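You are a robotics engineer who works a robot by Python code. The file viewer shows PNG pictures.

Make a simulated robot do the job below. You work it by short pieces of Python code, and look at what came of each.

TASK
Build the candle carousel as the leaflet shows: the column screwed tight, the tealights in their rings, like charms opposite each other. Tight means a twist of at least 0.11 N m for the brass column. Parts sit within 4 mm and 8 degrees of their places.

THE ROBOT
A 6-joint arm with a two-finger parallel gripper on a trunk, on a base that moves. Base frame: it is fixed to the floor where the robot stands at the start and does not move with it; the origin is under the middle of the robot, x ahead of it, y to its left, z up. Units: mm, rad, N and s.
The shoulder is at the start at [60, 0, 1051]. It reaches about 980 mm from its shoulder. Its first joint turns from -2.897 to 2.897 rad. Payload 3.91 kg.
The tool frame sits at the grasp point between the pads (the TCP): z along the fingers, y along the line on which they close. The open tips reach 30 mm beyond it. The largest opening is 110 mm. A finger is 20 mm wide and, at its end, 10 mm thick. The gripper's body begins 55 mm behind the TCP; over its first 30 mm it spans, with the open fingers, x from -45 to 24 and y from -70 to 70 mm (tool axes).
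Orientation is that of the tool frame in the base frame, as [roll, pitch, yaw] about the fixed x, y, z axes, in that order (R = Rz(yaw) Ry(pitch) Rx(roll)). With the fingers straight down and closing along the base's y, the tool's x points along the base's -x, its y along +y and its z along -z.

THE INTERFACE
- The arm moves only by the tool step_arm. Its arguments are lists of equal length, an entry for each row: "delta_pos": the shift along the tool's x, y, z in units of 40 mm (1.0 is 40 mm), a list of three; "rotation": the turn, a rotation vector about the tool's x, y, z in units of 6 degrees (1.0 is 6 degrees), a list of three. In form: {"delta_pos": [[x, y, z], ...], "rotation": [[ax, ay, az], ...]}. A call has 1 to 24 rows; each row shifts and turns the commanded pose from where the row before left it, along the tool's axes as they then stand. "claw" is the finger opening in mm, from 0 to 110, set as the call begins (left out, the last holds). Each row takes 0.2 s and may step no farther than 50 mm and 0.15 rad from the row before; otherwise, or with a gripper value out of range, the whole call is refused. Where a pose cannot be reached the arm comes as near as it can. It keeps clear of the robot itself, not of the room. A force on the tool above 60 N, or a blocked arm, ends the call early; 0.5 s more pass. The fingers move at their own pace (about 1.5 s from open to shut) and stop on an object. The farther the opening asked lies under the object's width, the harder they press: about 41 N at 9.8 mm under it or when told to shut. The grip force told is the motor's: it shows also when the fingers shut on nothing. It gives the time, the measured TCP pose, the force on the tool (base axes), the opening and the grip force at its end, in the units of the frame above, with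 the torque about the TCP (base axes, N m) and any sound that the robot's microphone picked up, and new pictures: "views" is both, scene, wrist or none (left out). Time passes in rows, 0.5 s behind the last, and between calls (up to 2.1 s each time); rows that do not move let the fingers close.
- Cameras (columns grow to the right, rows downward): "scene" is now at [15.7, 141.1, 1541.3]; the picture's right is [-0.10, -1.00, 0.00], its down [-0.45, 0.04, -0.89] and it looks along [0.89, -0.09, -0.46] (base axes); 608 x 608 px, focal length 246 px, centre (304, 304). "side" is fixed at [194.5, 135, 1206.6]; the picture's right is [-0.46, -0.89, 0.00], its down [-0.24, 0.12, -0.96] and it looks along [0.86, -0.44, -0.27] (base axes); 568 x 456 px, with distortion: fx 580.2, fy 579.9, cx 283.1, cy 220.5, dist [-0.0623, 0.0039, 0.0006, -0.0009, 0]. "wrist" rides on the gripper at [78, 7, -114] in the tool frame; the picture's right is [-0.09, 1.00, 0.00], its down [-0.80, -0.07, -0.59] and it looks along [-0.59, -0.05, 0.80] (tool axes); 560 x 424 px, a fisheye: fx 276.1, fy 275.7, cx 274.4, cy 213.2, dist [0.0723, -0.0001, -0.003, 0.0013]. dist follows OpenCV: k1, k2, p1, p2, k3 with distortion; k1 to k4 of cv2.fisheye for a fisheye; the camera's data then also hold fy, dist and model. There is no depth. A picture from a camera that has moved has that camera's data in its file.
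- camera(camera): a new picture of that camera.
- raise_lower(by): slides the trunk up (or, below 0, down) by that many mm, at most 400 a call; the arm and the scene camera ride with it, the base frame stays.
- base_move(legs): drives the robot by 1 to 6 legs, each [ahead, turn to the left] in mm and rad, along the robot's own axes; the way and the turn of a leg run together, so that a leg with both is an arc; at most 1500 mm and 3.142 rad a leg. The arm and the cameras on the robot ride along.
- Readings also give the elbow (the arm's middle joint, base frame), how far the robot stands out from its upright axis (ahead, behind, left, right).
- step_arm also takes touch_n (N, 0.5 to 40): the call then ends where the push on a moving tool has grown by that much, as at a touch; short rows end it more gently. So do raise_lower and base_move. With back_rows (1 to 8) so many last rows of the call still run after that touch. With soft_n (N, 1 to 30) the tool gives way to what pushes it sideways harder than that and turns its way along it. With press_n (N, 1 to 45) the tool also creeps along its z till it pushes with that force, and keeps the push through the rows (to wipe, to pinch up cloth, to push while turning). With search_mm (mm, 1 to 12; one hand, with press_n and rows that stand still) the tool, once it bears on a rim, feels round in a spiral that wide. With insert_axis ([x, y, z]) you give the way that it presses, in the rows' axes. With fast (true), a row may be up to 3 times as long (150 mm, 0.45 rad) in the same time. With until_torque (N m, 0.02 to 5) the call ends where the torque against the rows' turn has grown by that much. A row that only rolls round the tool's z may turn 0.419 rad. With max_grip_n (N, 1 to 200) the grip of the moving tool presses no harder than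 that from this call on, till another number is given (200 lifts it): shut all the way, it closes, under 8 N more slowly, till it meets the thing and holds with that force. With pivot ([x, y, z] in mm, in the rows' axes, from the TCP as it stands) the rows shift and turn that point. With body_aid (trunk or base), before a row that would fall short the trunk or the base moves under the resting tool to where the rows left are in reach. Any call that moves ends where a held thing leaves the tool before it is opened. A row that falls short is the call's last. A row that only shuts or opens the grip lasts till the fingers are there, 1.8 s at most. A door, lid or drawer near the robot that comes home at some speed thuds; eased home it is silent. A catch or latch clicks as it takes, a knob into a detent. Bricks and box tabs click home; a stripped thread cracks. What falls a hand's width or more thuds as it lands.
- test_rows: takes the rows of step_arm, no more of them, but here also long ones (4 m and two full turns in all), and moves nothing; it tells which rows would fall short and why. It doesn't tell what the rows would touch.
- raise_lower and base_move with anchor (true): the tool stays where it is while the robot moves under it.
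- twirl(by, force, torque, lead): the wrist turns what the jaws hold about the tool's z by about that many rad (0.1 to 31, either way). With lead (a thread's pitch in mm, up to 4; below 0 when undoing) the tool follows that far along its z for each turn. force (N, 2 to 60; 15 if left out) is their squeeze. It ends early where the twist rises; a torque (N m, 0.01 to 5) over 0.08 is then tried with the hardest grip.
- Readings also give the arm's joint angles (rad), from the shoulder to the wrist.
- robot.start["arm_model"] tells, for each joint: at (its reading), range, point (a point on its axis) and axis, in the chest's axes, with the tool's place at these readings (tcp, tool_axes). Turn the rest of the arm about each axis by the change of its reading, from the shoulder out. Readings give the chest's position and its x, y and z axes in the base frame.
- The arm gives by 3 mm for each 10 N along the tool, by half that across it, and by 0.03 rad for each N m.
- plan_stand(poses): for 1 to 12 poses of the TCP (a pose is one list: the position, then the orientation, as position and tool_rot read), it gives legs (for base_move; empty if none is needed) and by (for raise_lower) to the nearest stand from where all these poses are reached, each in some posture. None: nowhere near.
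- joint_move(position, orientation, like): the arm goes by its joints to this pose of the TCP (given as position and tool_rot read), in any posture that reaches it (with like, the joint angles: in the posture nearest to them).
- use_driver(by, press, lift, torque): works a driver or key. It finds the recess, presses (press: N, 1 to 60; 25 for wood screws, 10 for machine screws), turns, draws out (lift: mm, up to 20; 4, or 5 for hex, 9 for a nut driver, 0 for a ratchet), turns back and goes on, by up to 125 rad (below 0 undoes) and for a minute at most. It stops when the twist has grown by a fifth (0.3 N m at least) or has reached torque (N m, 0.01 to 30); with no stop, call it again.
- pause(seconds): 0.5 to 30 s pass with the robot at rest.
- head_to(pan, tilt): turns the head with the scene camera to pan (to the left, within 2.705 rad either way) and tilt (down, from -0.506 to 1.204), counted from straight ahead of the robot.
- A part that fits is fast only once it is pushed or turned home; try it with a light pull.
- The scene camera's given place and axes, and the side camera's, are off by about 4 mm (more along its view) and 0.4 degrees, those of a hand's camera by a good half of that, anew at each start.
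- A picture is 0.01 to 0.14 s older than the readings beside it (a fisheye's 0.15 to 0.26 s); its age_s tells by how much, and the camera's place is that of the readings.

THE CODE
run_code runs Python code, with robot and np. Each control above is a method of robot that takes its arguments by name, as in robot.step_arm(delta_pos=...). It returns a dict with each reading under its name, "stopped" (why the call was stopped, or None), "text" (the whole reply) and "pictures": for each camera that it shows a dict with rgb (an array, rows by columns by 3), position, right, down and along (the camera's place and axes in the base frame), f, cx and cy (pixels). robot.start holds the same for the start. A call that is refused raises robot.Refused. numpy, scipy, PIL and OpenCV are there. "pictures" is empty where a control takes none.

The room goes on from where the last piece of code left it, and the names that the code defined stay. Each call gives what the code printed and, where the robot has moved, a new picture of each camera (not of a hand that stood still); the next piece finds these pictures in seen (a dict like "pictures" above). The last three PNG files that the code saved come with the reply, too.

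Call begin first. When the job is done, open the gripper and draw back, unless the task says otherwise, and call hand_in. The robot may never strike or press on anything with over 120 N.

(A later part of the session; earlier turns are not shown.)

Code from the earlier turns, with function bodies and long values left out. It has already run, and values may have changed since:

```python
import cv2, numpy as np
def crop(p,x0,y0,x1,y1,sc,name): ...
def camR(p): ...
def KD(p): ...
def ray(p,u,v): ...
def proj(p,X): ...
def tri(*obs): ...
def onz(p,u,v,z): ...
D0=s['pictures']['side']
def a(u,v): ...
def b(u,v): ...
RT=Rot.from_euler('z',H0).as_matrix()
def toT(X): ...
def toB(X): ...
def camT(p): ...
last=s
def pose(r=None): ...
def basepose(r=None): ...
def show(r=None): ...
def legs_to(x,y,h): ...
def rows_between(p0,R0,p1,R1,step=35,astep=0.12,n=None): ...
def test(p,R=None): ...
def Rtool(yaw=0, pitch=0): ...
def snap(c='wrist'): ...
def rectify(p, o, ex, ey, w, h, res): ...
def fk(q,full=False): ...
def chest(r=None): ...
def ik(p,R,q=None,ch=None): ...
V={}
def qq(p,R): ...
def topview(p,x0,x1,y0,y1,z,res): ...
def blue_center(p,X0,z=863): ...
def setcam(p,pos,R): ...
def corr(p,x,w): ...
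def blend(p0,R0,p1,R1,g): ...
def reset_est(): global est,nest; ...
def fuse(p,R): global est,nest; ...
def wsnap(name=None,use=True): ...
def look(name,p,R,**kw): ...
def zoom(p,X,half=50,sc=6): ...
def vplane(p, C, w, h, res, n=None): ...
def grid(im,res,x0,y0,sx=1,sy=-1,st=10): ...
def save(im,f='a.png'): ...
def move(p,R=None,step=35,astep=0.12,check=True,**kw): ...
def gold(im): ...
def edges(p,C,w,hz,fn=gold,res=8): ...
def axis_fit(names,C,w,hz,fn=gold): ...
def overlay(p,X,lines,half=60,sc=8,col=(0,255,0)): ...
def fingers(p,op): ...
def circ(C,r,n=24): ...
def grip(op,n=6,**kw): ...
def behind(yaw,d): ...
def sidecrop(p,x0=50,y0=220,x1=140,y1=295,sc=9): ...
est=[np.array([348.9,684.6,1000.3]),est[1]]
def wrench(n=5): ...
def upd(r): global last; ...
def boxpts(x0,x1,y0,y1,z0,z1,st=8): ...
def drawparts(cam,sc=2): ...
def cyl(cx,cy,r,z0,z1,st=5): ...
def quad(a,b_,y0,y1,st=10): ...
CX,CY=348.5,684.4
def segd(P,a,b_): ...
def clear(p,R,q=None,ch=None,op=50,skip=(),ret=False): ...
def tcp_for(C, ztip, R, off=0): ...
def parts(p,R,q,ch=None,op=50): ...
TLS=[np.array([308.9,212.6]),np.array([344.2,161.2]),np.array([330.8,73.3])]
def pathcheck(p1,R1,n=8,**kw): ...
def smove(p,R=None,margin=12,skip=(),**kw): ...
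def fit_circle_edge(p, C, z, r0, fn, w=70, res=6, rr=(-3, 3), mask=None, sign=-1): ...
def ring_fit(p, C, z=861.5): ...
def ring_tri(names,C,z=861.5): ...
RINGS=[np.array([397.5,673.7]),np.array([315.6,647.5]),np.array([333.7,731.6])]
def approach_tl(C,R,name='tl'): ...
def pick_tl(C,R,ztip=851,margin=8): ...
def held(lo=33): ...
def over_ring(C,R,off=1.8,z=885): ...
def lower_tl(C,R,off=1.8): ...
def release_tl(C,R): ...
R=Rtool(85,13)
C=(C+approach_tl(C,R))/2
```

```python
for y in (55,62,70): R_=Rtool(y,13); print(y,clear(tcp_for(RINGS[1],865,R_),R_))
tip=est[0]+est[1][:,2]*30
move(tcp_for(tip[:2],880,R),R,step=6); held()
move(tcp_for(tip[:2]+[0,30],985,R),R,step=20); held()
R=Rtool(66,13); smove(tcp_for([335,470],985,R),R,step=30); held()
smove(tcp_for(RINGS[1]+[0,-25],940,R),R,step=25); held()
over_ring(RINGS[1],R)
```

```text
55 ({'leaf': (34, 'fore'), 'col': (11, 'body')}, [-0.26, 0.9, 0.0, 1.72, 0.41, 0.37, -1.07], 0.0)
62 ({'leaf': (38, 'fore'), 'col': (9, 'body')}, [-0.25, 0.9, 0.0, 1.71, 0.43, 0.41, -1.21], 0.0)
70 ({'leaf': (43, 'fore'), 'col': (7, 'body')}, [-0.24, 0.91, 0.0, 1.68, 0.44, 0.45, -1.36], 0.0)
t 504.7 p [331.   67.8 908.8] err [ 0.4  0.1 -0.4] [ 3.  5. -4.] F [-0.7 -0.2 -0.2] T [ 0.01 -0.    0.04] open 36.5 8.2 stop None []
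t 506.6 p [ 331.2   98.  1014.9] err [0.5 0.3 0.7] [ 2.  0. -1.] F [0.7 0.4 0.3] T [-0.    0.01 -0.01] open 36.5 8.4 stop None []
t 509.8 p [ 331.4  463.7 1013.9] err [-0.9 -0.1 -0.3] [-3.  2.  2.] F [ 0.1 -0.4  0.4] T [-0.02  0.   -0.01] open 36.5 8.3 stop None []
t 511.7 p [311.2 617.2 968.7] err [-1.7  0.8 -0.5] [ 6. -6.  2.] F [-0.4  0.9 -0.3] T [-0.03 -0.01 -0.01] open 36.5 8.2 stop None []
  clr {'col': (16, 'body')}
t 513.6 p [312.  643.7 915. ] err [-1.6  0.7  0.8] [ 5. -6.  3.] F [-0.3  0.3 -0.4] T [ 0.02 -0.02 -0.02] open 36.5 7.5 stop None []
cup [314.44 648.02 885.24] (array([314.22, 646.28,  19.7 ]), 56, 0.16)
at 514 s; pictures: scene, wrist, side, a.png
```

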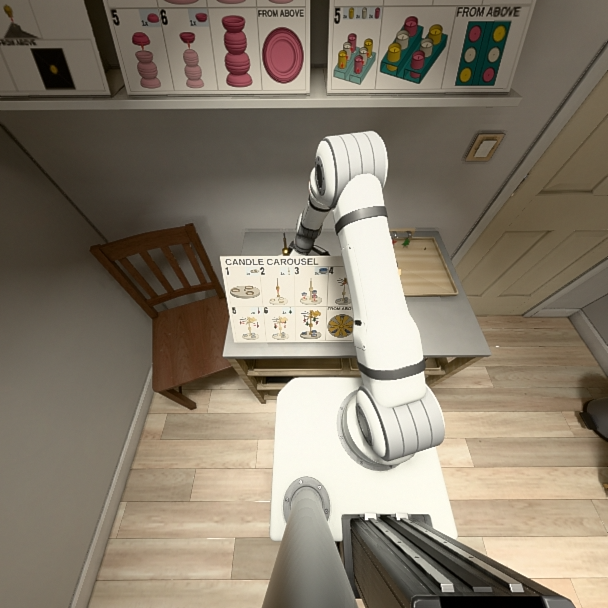

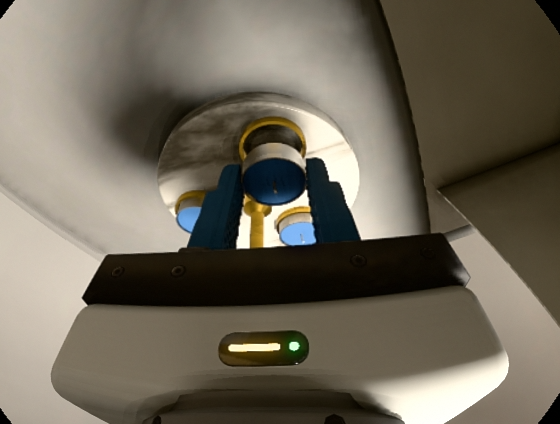

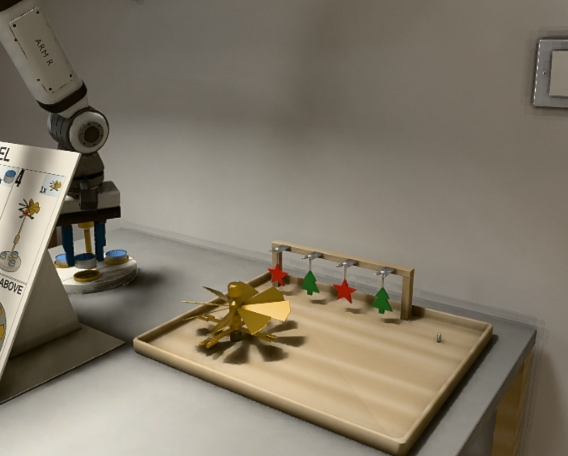

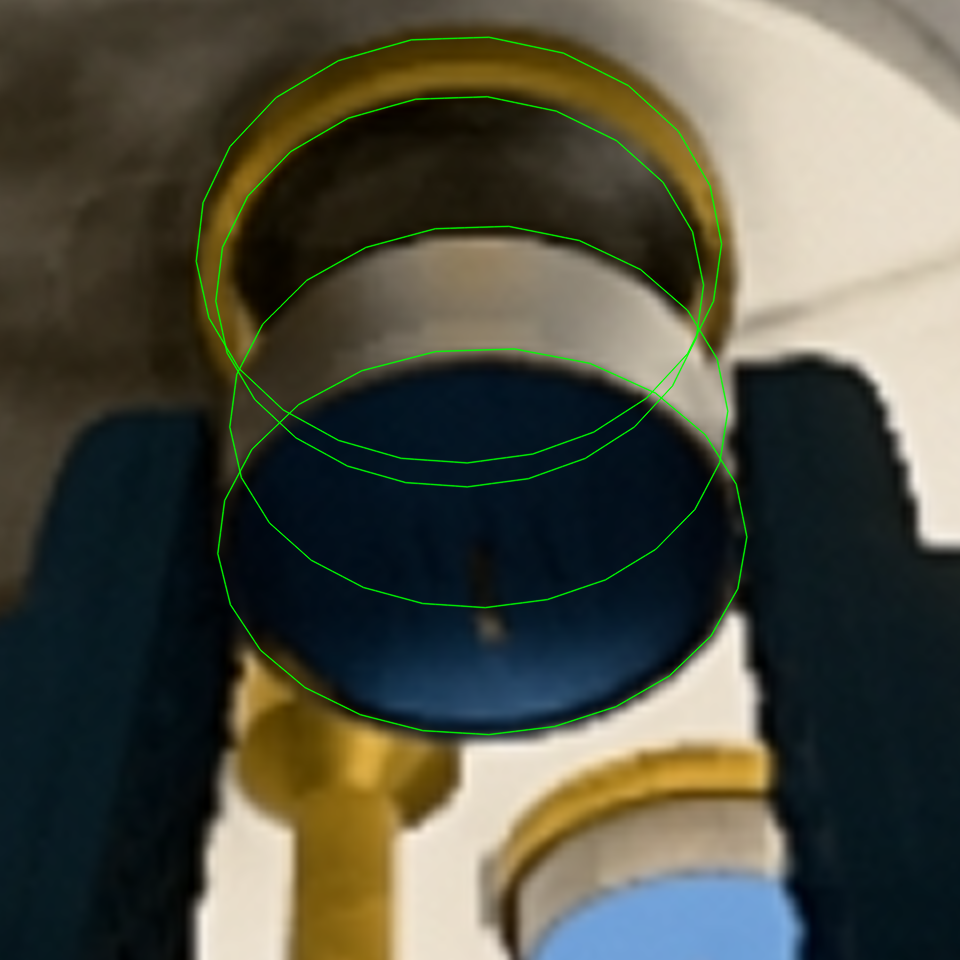

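```python
lower_tl(np.array([314.5,647.1]),R,off=1.6)
```

```text
t 514.7 p [312.5 643.9 902.4] err [0.1 1.5 0.2] [-5.  5.  4.] F [-0.4 -0.   0.6] T [-0.04 -0.    0.  ] open 36.5 7.9 stop None []
EXTRA {'stopped in row 9': "the force on the tool changed by as much as was asked; the commanded pose now lies on the row's line, as far along as the tool got"}
t 517.4 p [313.3 643.  896.5] err [0.9 0.6 2.5] [-5.  5.  4.] F [-0.   0.4  1.6] T [-0.04 -0.03 -0.04] open 36.3 8.2 stop stopped in row 9: the force on the tool changed by as much as was asked; the commanded pose now lies on the row's line, as far along as the tool got []
cup [315.14 647.09 865.96] [-0.16  0.18  0.83]
at 518 s; pictures: scene, wrist, side, a.png, b.png
```

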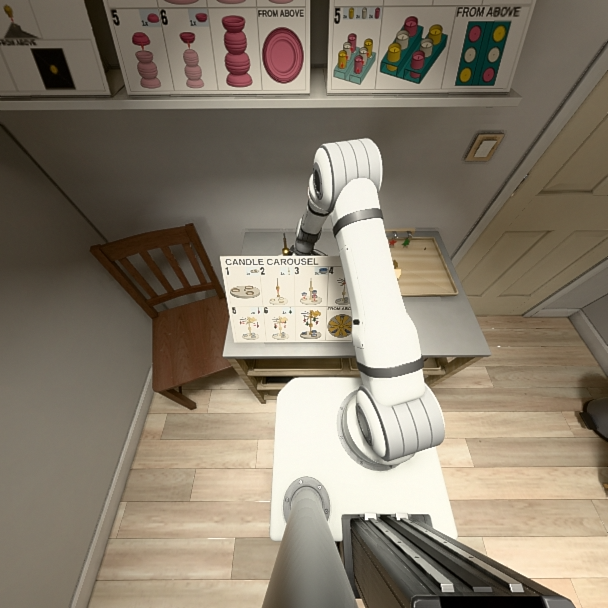

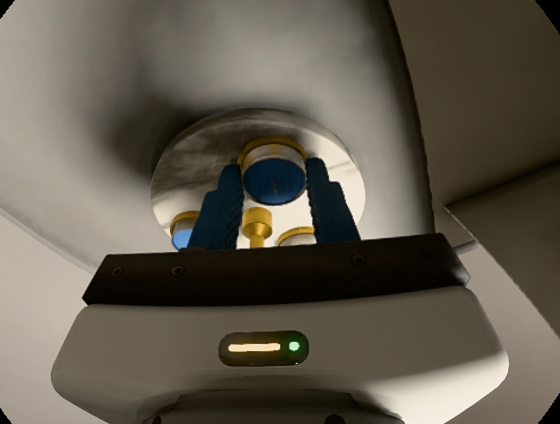

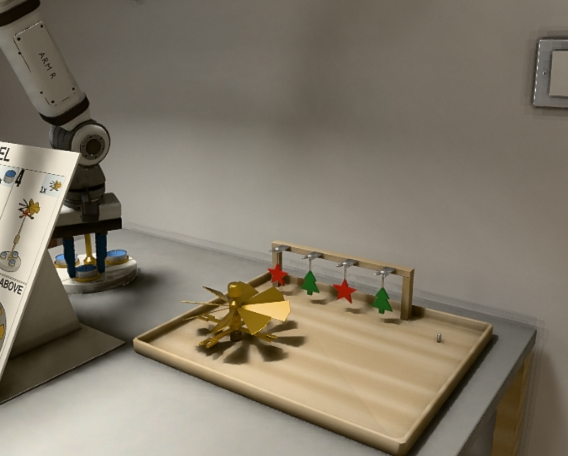

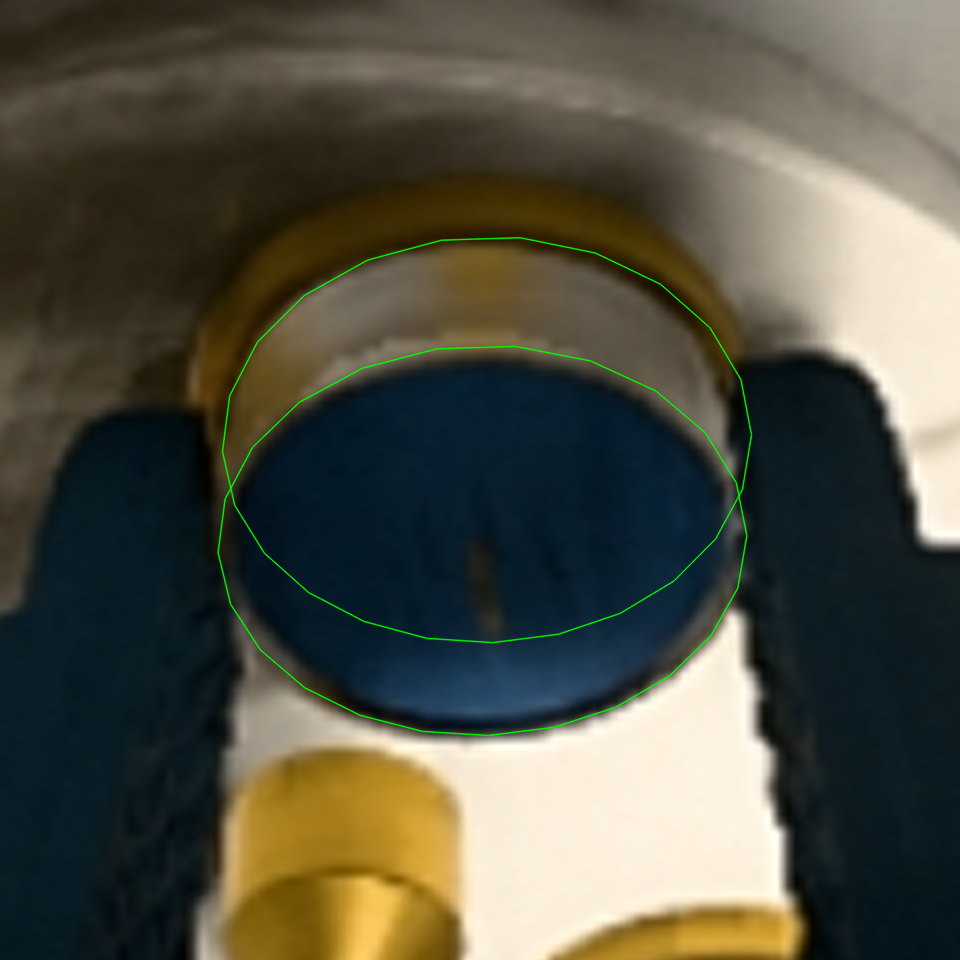

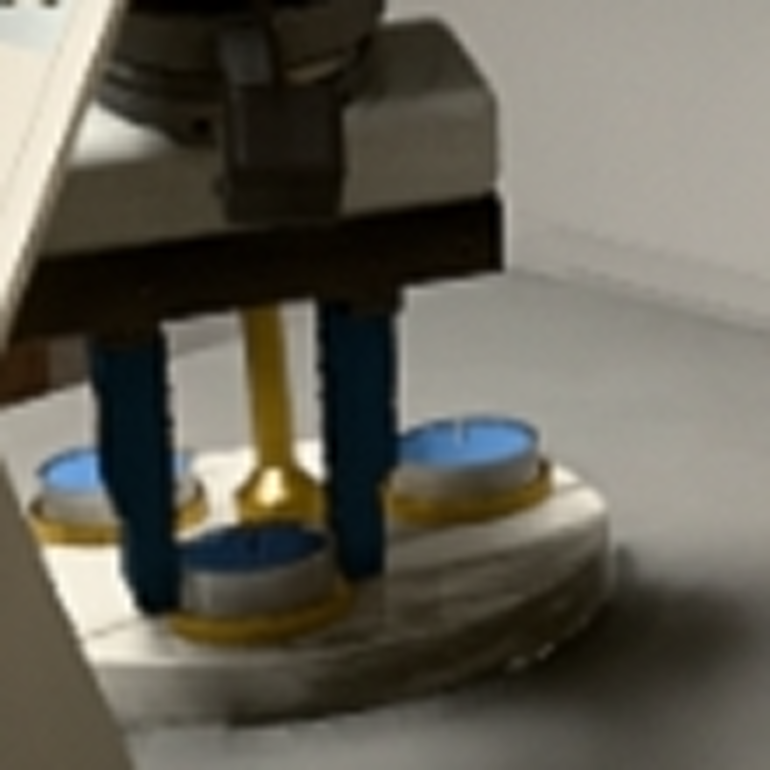

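```python
release_tl(RINGS[1],R)
smove(tcp_for([325,560],960,R),R,step=25)
R=Rtool(30,10); smove(tcp_for([330,400],1000,R),R,step=30)
save(sidecrop(snap('side'),50,220,160,300,7),'b.png')
RC=np.array([310.,317.])
def viewpose(C,z,yaw,pitch,d):
    # fingertips at distance d (along the tool) short of the point, which then shows just above the tips
    R=Rtool(yaw,pitch); return np.array([*C,z])-R[:,2]*(30+d),R
for yaw,pit,d in ((90,55,95),(30,55,95),(140,45,95),(60,60,100)):
    p_,R_=viewpose(RC,885,yaw,pit,d); print(yaw,p_,clear(p_,R_,op=100))
```

```text
grip 47.6 0.1 F [0.4 0.  0.5] T [ 0.02 -0.   -0.01] None [312.5 642.8 896.8]
  clr {'col': (20, 'body')}
t 522.0 p [308.7 633.5 943.5] err [-0.1  1.3 -0.7] [ 3. -3. -5.] F [-0.2  0.  -0.3] T [-0.01  0.02 -0.04] open 47.6 0.1 stop None []
(array([315.99, 648.19, 871.3 ]), np.float64(17.663416516742707), np.float64(0.2815220409622186))
  clr {'col': (36, 'body')}
t 523.4 p [322.7 552.9 989. ] err [ 0.5 -1.  -0.2] [ 5. -6.  2.] F [ 0.2 -0.2  0. ] T [ 0.04  0.   -0.01] open 47.6 0.1 stop None []
t 525.5 p [ 326.2  397.1 1029. ] err [ 0.7 -0.3 -0.5] [-1. -6.  3.] F [-0.  -0.8 -0.1] T [0.03 0.01 0.  ] open 47.6 0.0 stop None []
90 [310.   214.61 956.7 ] ({'rotor': (34, 'f1')}, [0.64, 1.21, 0.0, 1.06, 0.72, 1.58, -2.48], 0.0)
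30 [221.32 265.8  956.7 ] ({'rotor': (34, 'f2')}, [0.71, 0.8, 0.0, 2.13, 1.75, 0.9, -2.88], 0.0)
140 [377.71 260.19 973.39] ({'wall': (36, 'j6'), 'rotor': (42, 'f1')}, [0.38, 1.47, 0.0, 0.34, 0.26, 2.01, -2.79], 19.2)
60 [253.71 219.5  950.  ] ({'rotor': (36, 'f2')}, [0.76, 1.01, 0.0, 1.62, 1.11, 1.23, -2.61], 0.0)
at 526 s; pictures: scene, wrist, side, a.png, b.png
```

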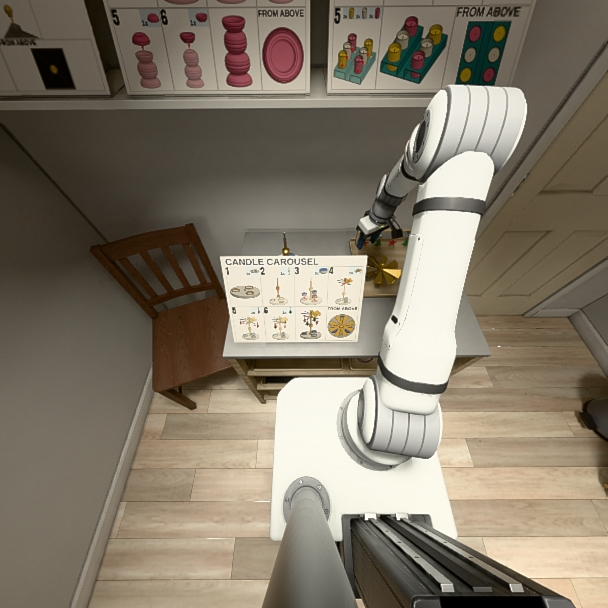

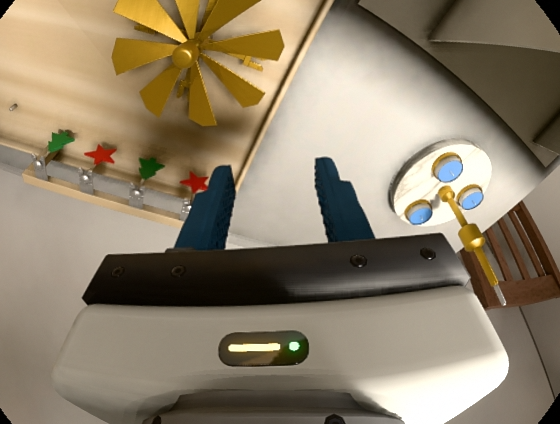

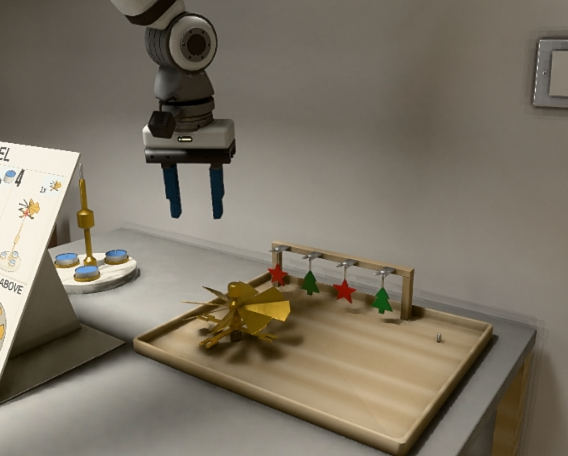

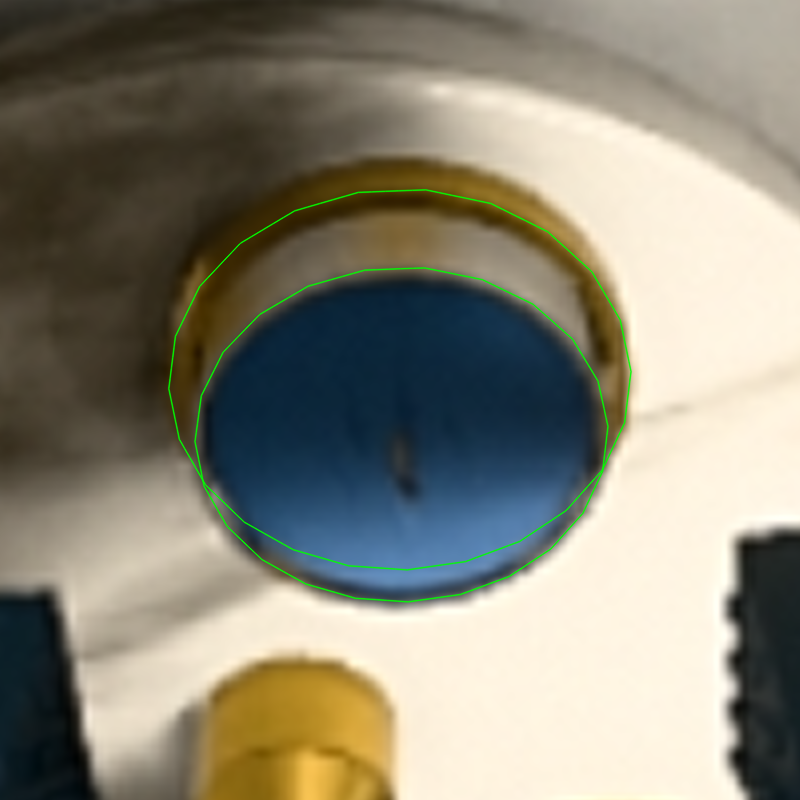

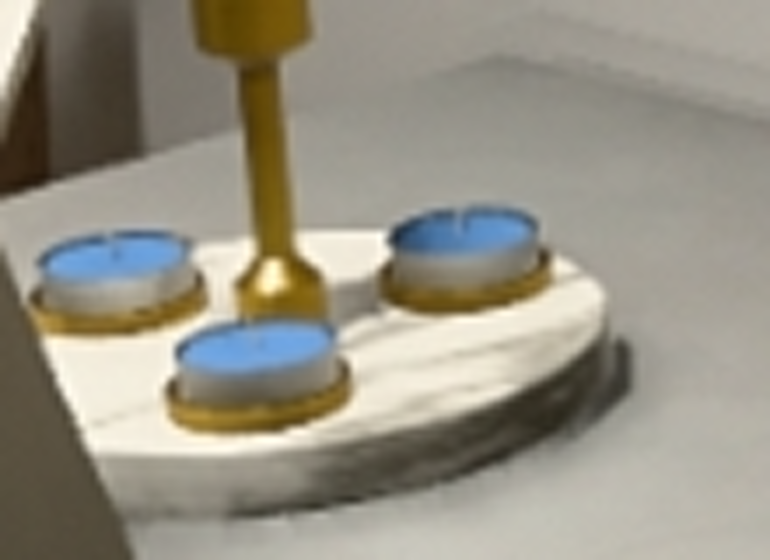

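```python
wsnap('ro0')
smove([310,230,1020],Rtool(75,30),claw=100)
p_,R_=viewpose(RC,888,90,58,100); smove(p_,R_,hold=3); wsnap('ro1')
p_,R_=viewpose(RC,888,50,58,100); smove(p_,R_,hold=3); wsnap('ro2')
save(np.vstack([grid(vplane(V[n],[*RC,885],170,90,8)[0],8,-85,930) for n in ('ro1','ro2')]))
```

```text
t 527.7 p [ 307.8  229.9 1020.1] err [-2.2 -0.1  0.1] [ 6. -3. -0.] F [0.1 0.7 0. ] T [-0.04  0.04  0.03] open 99.7 0.1 stop None []
  clr {'rotor': (39, 'f1')}
t 529.4 p [309.8 206.6 957.6] err [-0.2 -0.2  0.7] [-2.  2.  1.] F [ 0.4 -0.4 -1. ] T [0.02 0.04 0.01] open 99.7 0.0 stop None []
  clr {'rotor': (35, 'f2')}
t 531.3 p [239.9 232.7 956.4] err [ 0.8  0.2 -0.5] [ 2. -2.  2.] F [0.2 0.1 0.7] T [-0.01  0.   -0.01] open 99.7 0.1 stop None []
at 531 s; pictures: scene, wrist, side, a.png
```

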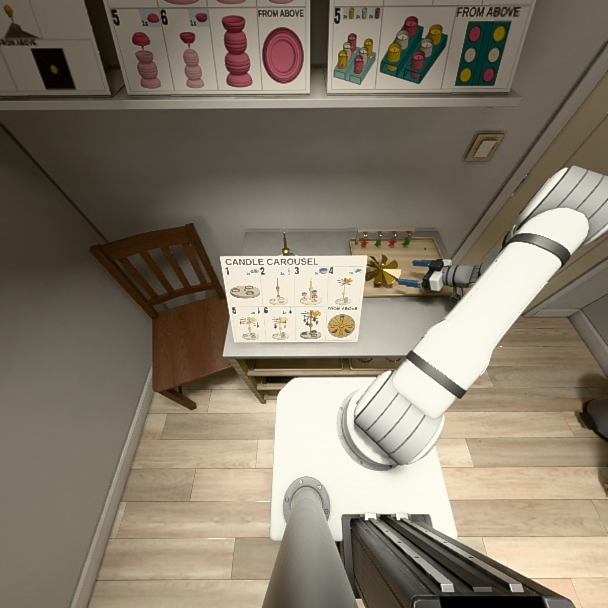

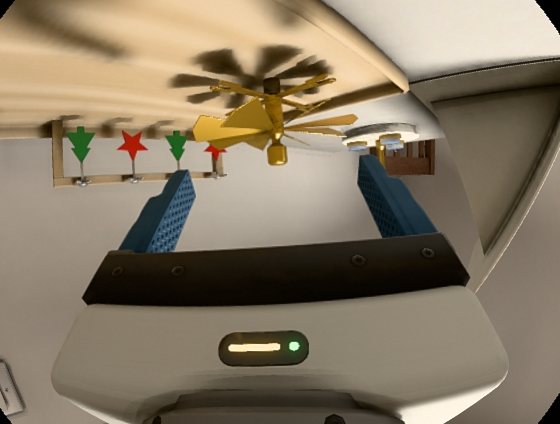

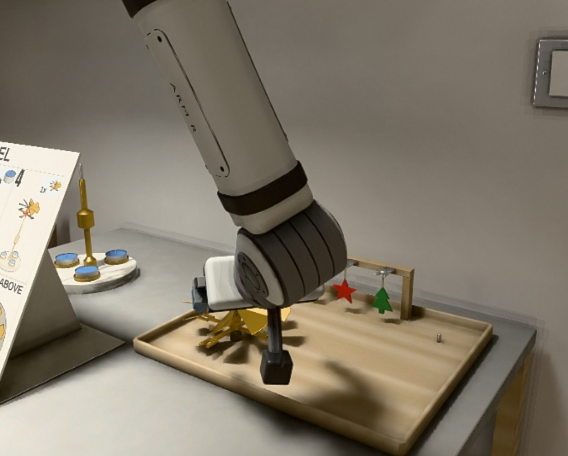

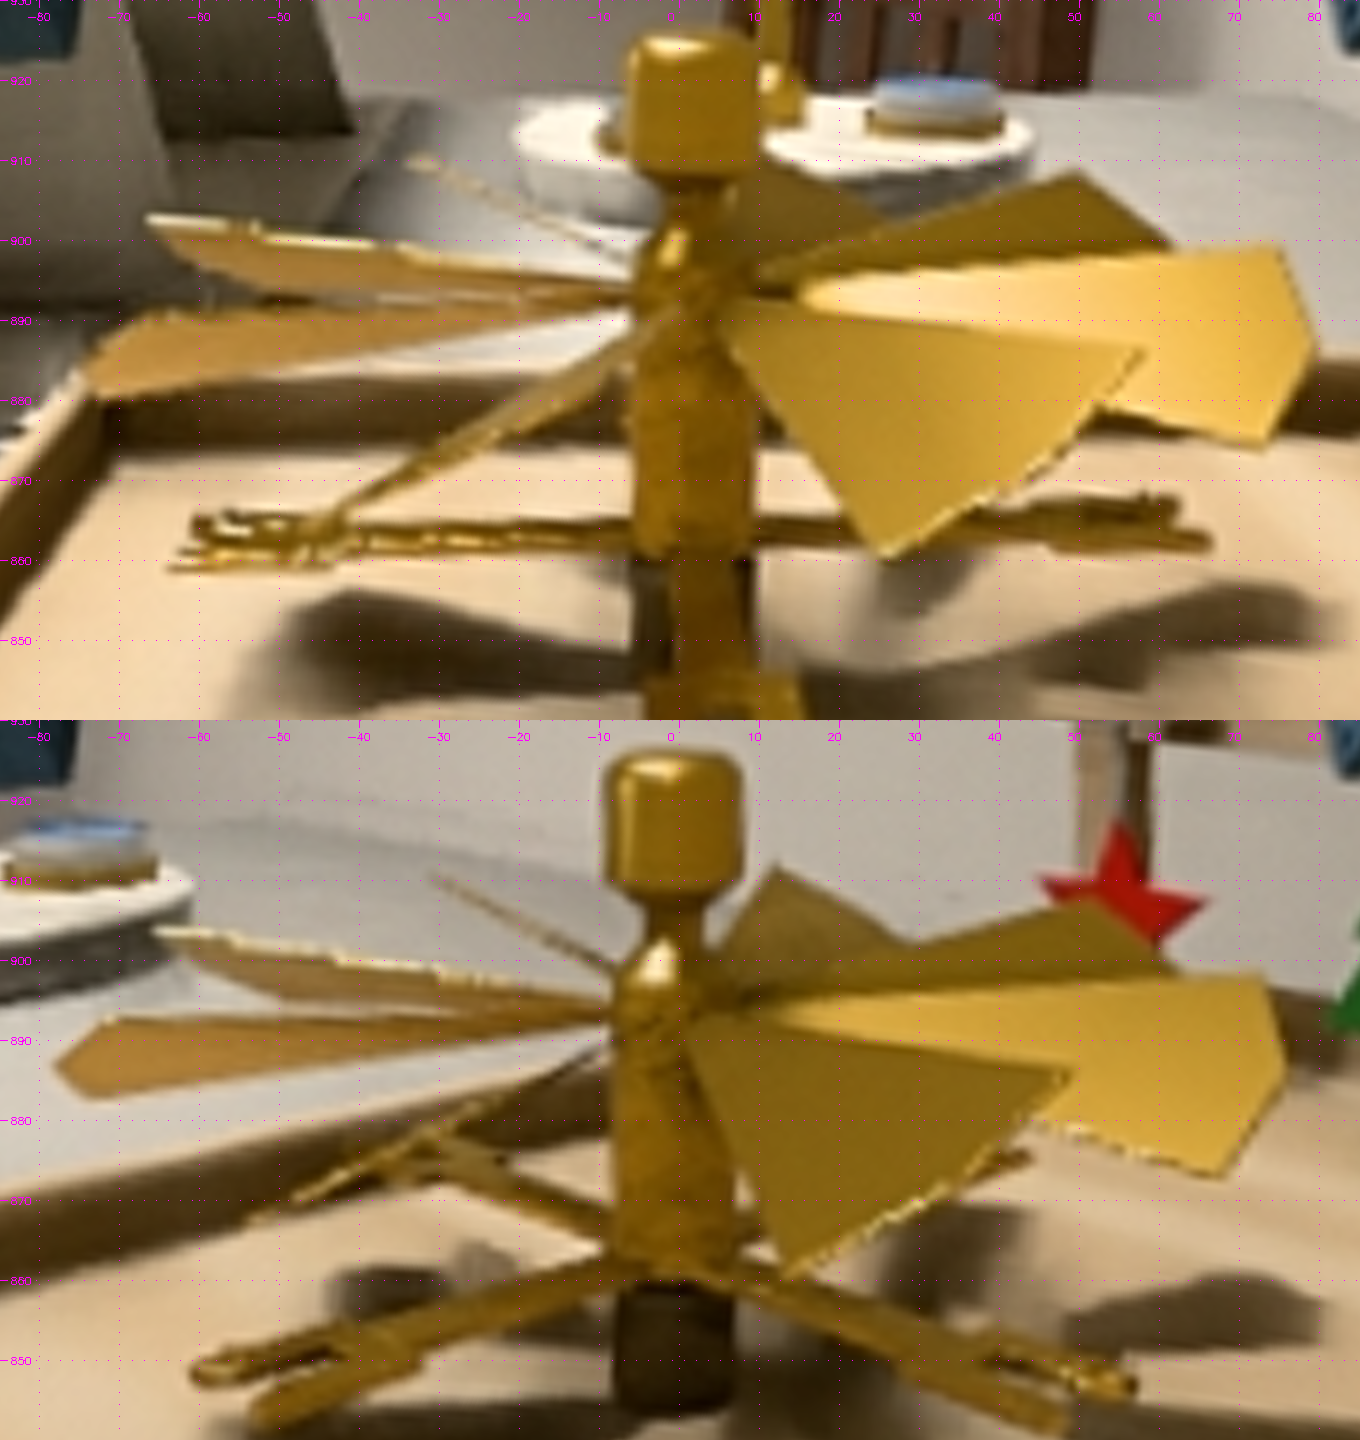

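```python
def Rflip(yaw,pitch): return Rtool(yaw+180,-pitch)
def iks(p,R,ch=None):
    out=[]
    for q5,q6,q7 in [(a,b_,c) for a in(-2,-.7,.7,2) for b_ in(-1,1) for c in(-2,0,2)]:
        q,e=ik(p,R,[0,.8,0,1.5,q5,q6,q7],ch)
        if e<0.5 and not any(np.abs(q-o).max()<0.02 for o in out): out.append(q)
    return out
c,Rc=chest()
for sy in (465,330,200):
    ch=(np.array([c[0],sy,c[2]]),Rc); print('stand',sy)
    for yaw in (80,95,110):
        R=Rflip(yaw,65); d=np.array([np.cos(np.radians(yaw)),np.sin(np.radians(yaw))])
        p=tcp_for(np.array([CX,CY])-d*42,975,R)
        for q in iks(p,R,ch): print('  hang',yaw,clear(p,R,q,ch,op=36,skip=('rotor',)))
    for y in (182,363):
        R=Rflip(0,65); p=tcp_for([479,y],870,R)
        for q in iks(p,R,ch): print('  rack',y,clear(p,R,q,ch,op=44,skip=('rotor',)))
```

```text
stand 465
  hang 80 ({'leaf': (37, 'fore2'), 'col': (36, 'f1')}, [0.06, 0.94, 0.0, 1.71, -1.69, -1.14, -2.59], 0.0)
  hang 80 ({'leaf': (37, 'fore2'), 'col': (36, 'f1')}, [0.06, 0.94, 0.0, 1.71, 1.45, 1.14, 0.55], 0.0)
  hang 95 ({'col': (36, 'f2')}, [0.06, 1.05, 0.0, 1.44, -1.95, -1.31, -2.47], 0.0)
  hang 95 ({'col': (36, 'f2')}, [0.06, 1.05, 0.0, 1.44, 1.19, 1.31, 0.68], 0.0)
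  hang 110 ({'col': (36, 'f1')}, [0.03, 1.18, 0.0, 1.12, -2.14, -1.54, -2.38], 0.0)
  hang 110 ({'col': (36, 'f1')}, [0.03, 1.18, 0.0, 1.12, 1.0, 1.54, 0.77], 0.0)
  rack 182 ({'rack': (0, 'f2'), 'table': (22, 'body')}, [0.5, 1.21, 0.0, 1.47, -0.7, -0.74, -2.82], 0.0)
  rack 182 ({'rack': (0, 'f2'), 'table': (22, 'body')}, [0.5, 1.21, 0.0, 1.47, 2.44, 0.74, 0.33], 0.0)
stand 330
  hang 80 ({'leaf': (35, 'fore2'), 'col': (36, 'f1')}, [-0.18, 0.95, 0.0, 1.67, -1.49, -1.02, -2.57], 0.0)
  hang 80 ({'leaf': (35, 'fore2'), 'col': (36, 'f1')}, [-0.18, 0.95, 0.0, 1.67, 1.65, 1.02, 0.57], 0.0)
  hang 95 ({'col': (36, 'f2')}, [-0.16, 1.06, 0.0, 1.41, -1.8, -1.19, -2.4], 0.0)
  hang 95 ({'col': (36, 'f2')}, [-0.16, 1.06, 0.0, 1.41, 1.34, 1.19, 0.74], 0.0)
  hang 110 ({'col': (36, 'f1')}, [-0.16, 1.21, 0.0, 1.06, -2.02, -1.42, -2.28], 0.0)
  hang 110 ({'col': (36, 'f1')}, [-0.16, 1.21, 0.0, 1.06, 1.12, 1.42, 0.86], 0.0)
  rack 182 ({'rack': (0, 'f2'), 'table': (22, 'body')}, [0.28, 1.15, 0.0, 1.66, 2.79, 0.82, 0.12], 0.0)
stand 200
  hang 80 ({'leaf': (30, 'fore2'), 'col': (36, 'f1')}, [-0.4, 1.01, 0.0, 1.53, -1.36, -0.89, -2.48], 0.0)
  hang 80 ({'leaf': (30, 'fore2'), 'col': (36, 'f1')}, [-0.4, 1.01, 0.0, 1.53, 1.78, 0.89, 0.66], 0.0)
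  hang 95 ({'col': (36, 'f2')}, [-0.35, 1.13, 0.0, 1.25, -1.71, -1.08, -2.28], 0.0)
  hang 95 ({'col': (36, 'f2')}, [-0.35, 1.13, 0.0, 1.25, 1.43, 1.08, 0.86], 0.0)
  hang 110 ({'col': (36, 'f1')}, [-0.34, 1.31, 0.0, 0.84, -1.95, -1.34, -2.1], 0.0)
  hang 110 ({'col': (36, 'f1')}, [-0.34, 1.31, 0.0, 0.83, 1.19, 1.34, 1.04], 0.0)
  rack 363 ({'leaf': (27, 'fore2'), 'rack': (0, 'f1'), 'table': (22, 'body')}, [-0.3, 1.15, 0.0, 1.65, -2.76, 0.81, -0.14], 0.0)
  rack 363 ({'leaf': (27, 'fore2'), 'rack': (0, 'f1'), 'table': (22, 'body')}, [-0.3, 1.15, 0.0, 1.65, 0.39, -0.81, 3.0], 0.0)
at 531 s; pictures: none, as the robot has not moved
```

```python
RC=np.array([311.7,320.])
for z in (1060,1092): R_=Rtool(40,15); print(clear(tcp_for([CX,CY],z,R_),R_,op=17,skip=('rotor',)))
smove([290,250,1020],Rtool(50,30))
R=Rtool(22,15)
smove(tcp_for(RC,960,R),R,claw=32,hold=3); wsnap('ro3')
smove(tcp_for(RC,935,R),R,step=12,hold=3,margin=5); wsnap('ro4')
def knob(n,C=RC,z=925): return overlay(V[n],[*C,z-8],[circ([*C,z-2],8.4),circ([*C,z-16],8.4),circ([*C,z],5)],25,12)
save(np.hstack([knob(n) for n in ('ro0','ro3','ro4')]))
save(np.hstack([knob(n) for n in ('ro1','ro2','t2b')]),'b.png')
```

```text
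({'col': (21, 'f2')}, [-0.32, 0.62, 0.0, 1.6, 0.15, 0.69, -0.48], 0.0)
({'shelf': (42, 'j6')}, [-0.32, 0.58, 0.0, 1.57, 0.14, 0.75, -0.47], 0.0)
t 533.1 p [ 290.6  249.3 1020.7] err [ 0.6 -0.7  0.7] [-0. -1. -1.] F [-0.1  0.   0.7] T [-0.01 -0.05  0.  ] open 99.7 0.0 stop None []
t 535.1 p [305.6 316.9 988.8] err [ 1.1 -0.2 -0.2] [-5. -2. -2.] F [ 1.1  0.2 -0.4] T [-0.04  0.02  0.01] open 73.0 0.0 stop None []
  clr {'rotor': (27, 'f2')}
t 537.6 p [304.8 316.1 965.3] err [ 0.3 -1.   1.3] [-4.  0. -3.] F [ 0.6 -0.3  0.8] T [-0.02  0.03  0.01] open 34.2 0.2 stop None []
at 538 s; pictures: scene, wrist, side, a.png, b.png
```

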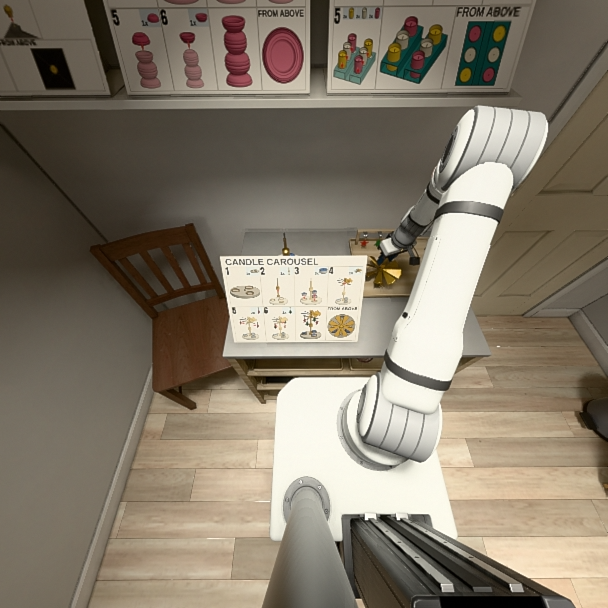

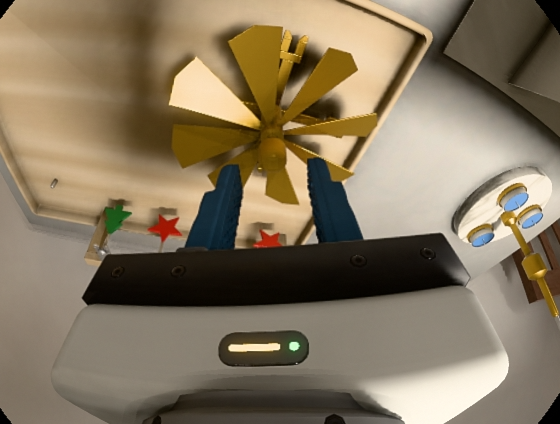

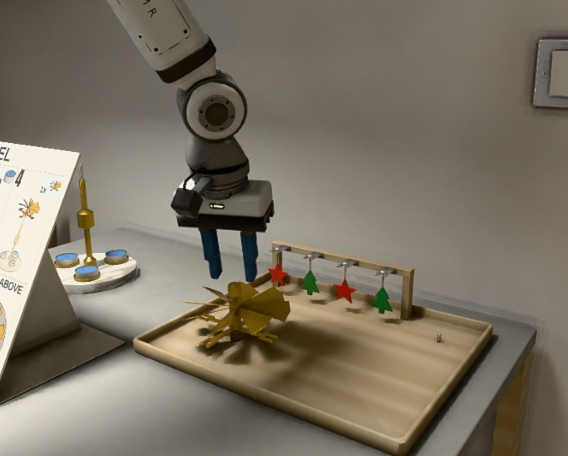

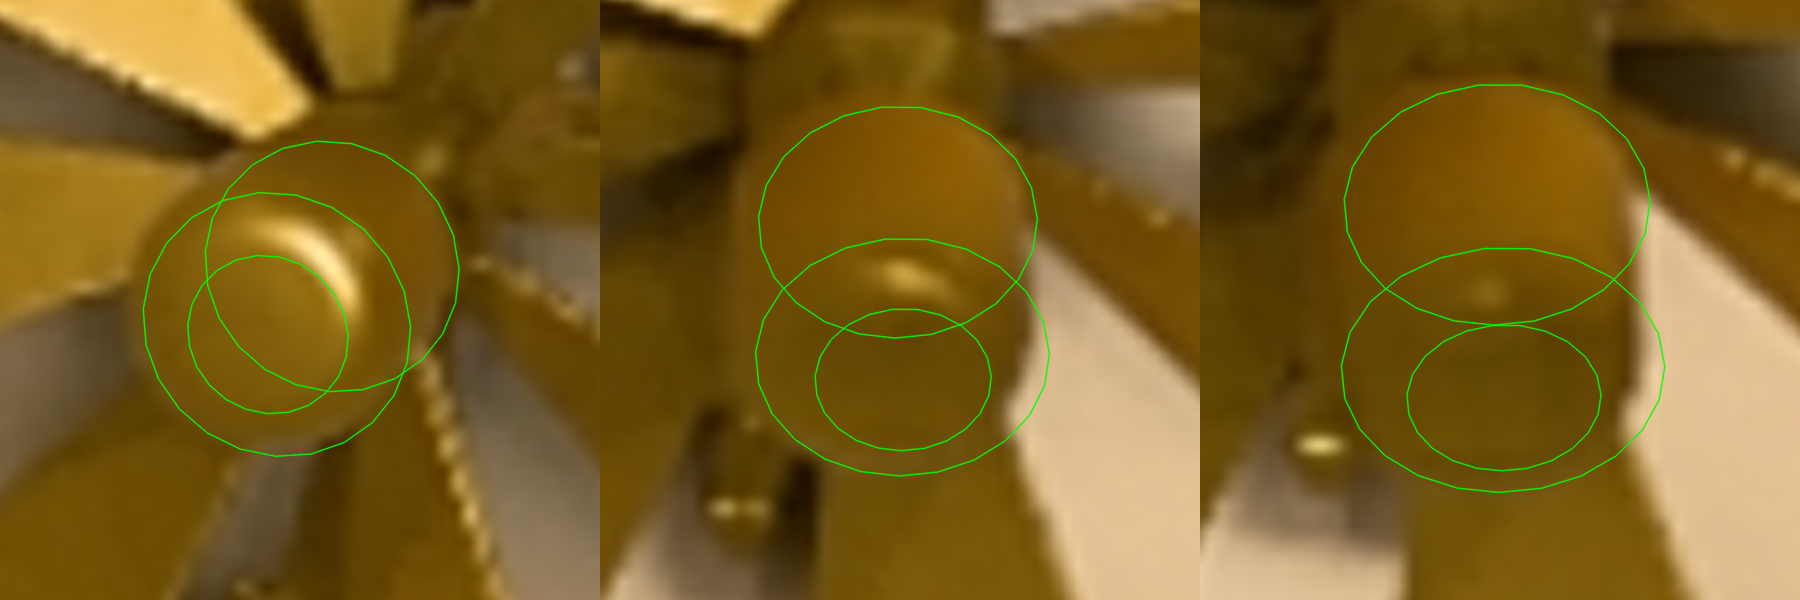

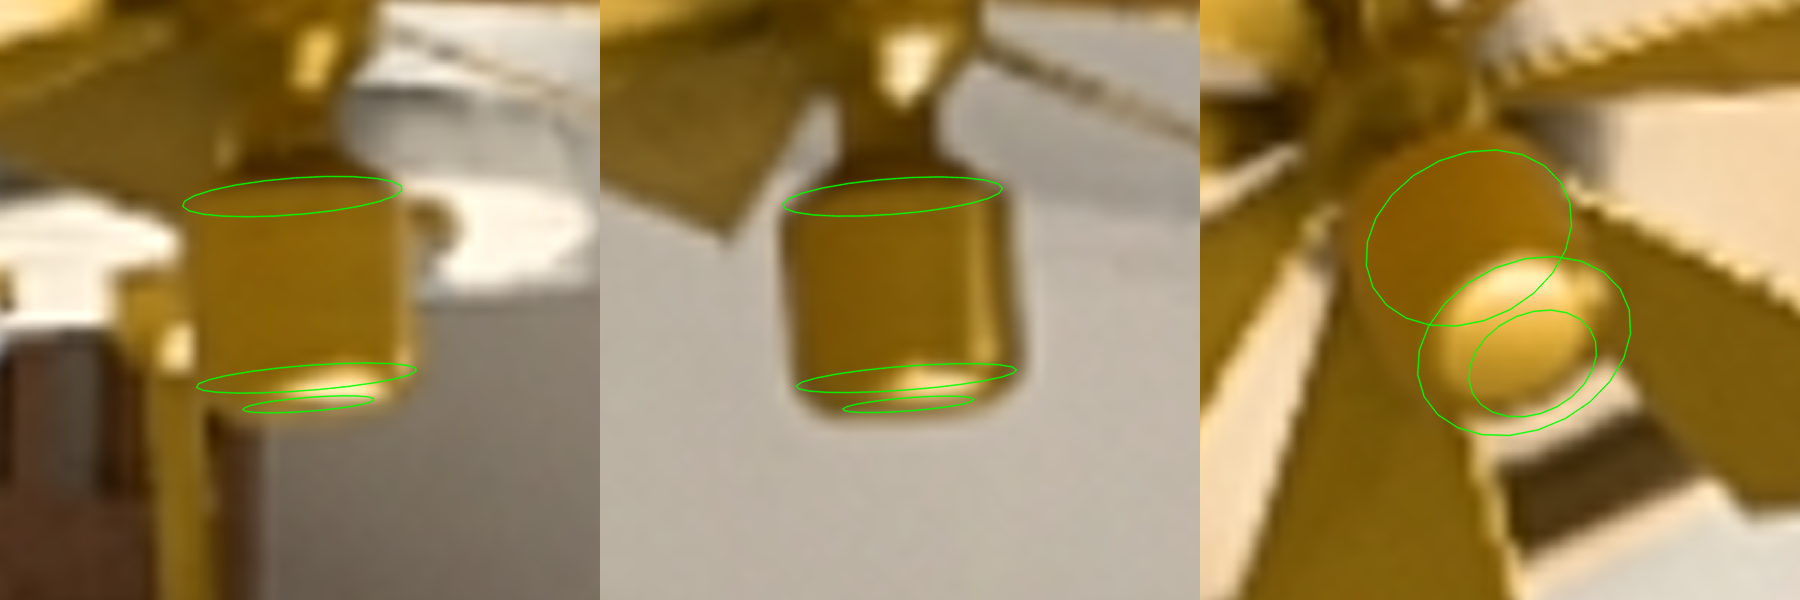

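```python
RC=np.array([311.9,319.0]); fw=lambda y:np.array([np.cos(np.radians(y)),np.sin(np.radians(y))])
move(tcp_for(RC+2.7*fw(22),906.5,R),R,step=6,touch_n=3)
grip(24,3,max_grip_n=200); grip(15.5,6,max_grip_n=7); grip(12,4,max_grip_n=20)
wsnap('ro5'); print(est[0])
HOLD=R.T@(np.array([*RC,862])-V['ro5']['tp'][0]); print(HOLD)
Ds1=snap('side')
save(np.hstack([cv2.resize(d['rgb'][255:365,170:300],None,fx=7,fy=7,interpolation=cv2.INTER_CUBIC) for d in (D0,Ds1)]))
```

```text
t 539.8 p [306.2 317.2 934.5] err [-1.   0.1 -1. ] [-4.  4. -3.] F [0.6 0.1 0.5] T [-0.   -0.02 -0.04] open 33.8 0.0 stop None []
grip 23.9 0.0 F [ 0.3  0.3 -1.4] T [0.02 0.01 0.03] None [307.4 317.1 936.3]
grip 17.1 5.4 F [-0.2 -0.9  0.3] T [0.01 0.04 0.01] None [307.4 317.4 935.8]
grip 16.5 18.5 F [ 0.6  0.  -0.2] T [ 0.02 -0.01  0.01] None [307.6 317.4 936.3]
[307.01 317.27 935.21]
[14.12 -0.35 72.13]
at 544 s; pictures: scene, wrist, side, a.png
```

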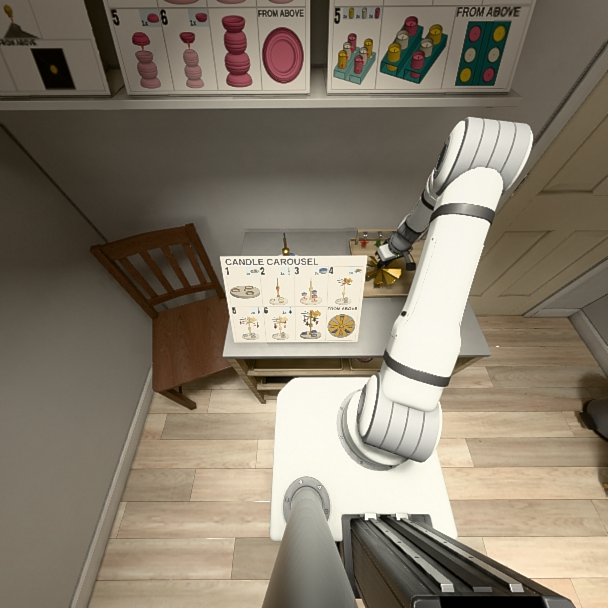

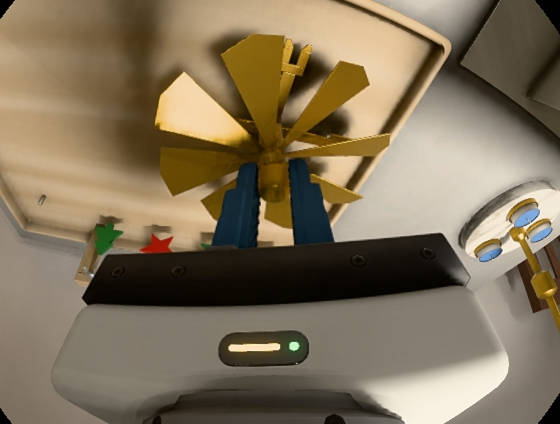

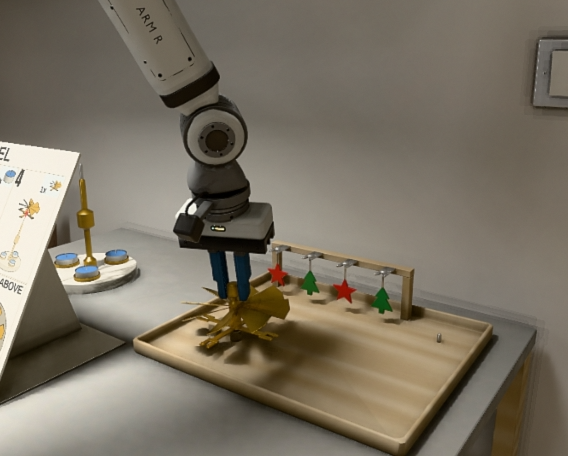

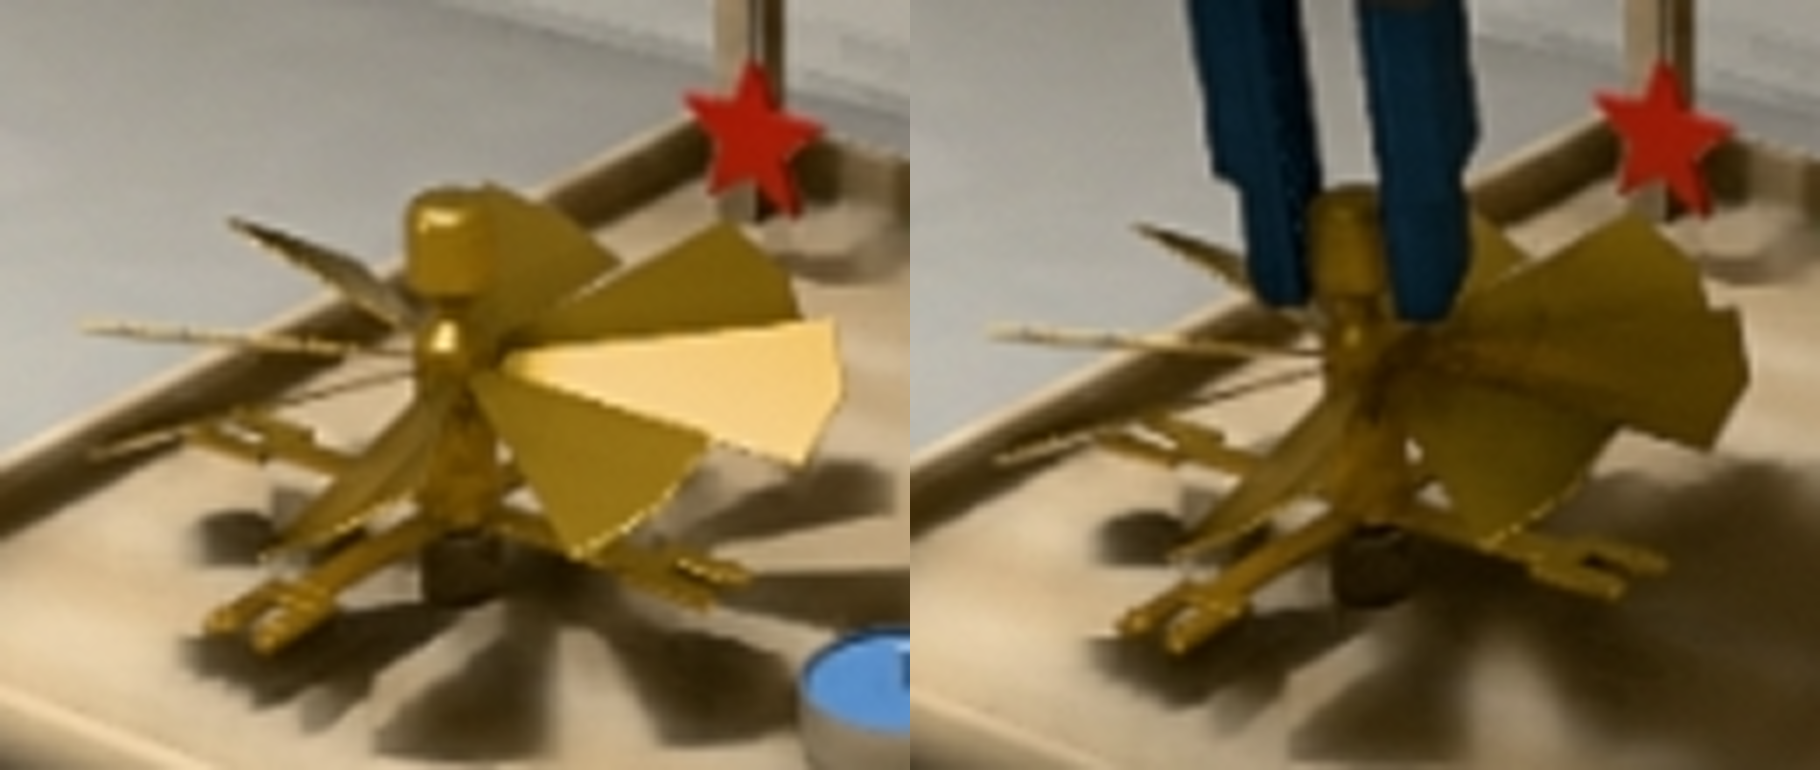

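```python
p0=est[0].copy()
move(p0+[0,0,15],R,step=2,touch_n=6); held(12)
move(p0+[0,0,60],R,step=6,hold=3); held(12)
wsnap('ro6'); Ds2=snap('side')
save(cv2.resize(Ds2['rgb'][220:365,165:305],None,fx=7,fy=7,interpolation=cv2.INTER_CUBIC))
save(cv2.resize(V['ro6']['rgb'][20:250,140:410],None,fx=5,fy=5,interpolation=cv2.INTER_CUBIC),'b.png')
```

```text
t 546.2 p [308.3 317.2 950.1] err [ 1.3 -0.1 -0.1] [-1. -1. -2.] F [-0.2  0.5 -0.7] T [-0.01  0.06  0.03] open 16.5 18.5 stop None []
t 548.5 p [306.7 316.7 994.7] err [-0.3 -0.6 -0.5] [-3. -1. -0.] F [ 0.2  0.1 -0.8] T [-0.   -0.02  0.05] open 16.5 18.6 stop None []
at 549 s; pictures: scene, wrist, side, a.png, b.png
```

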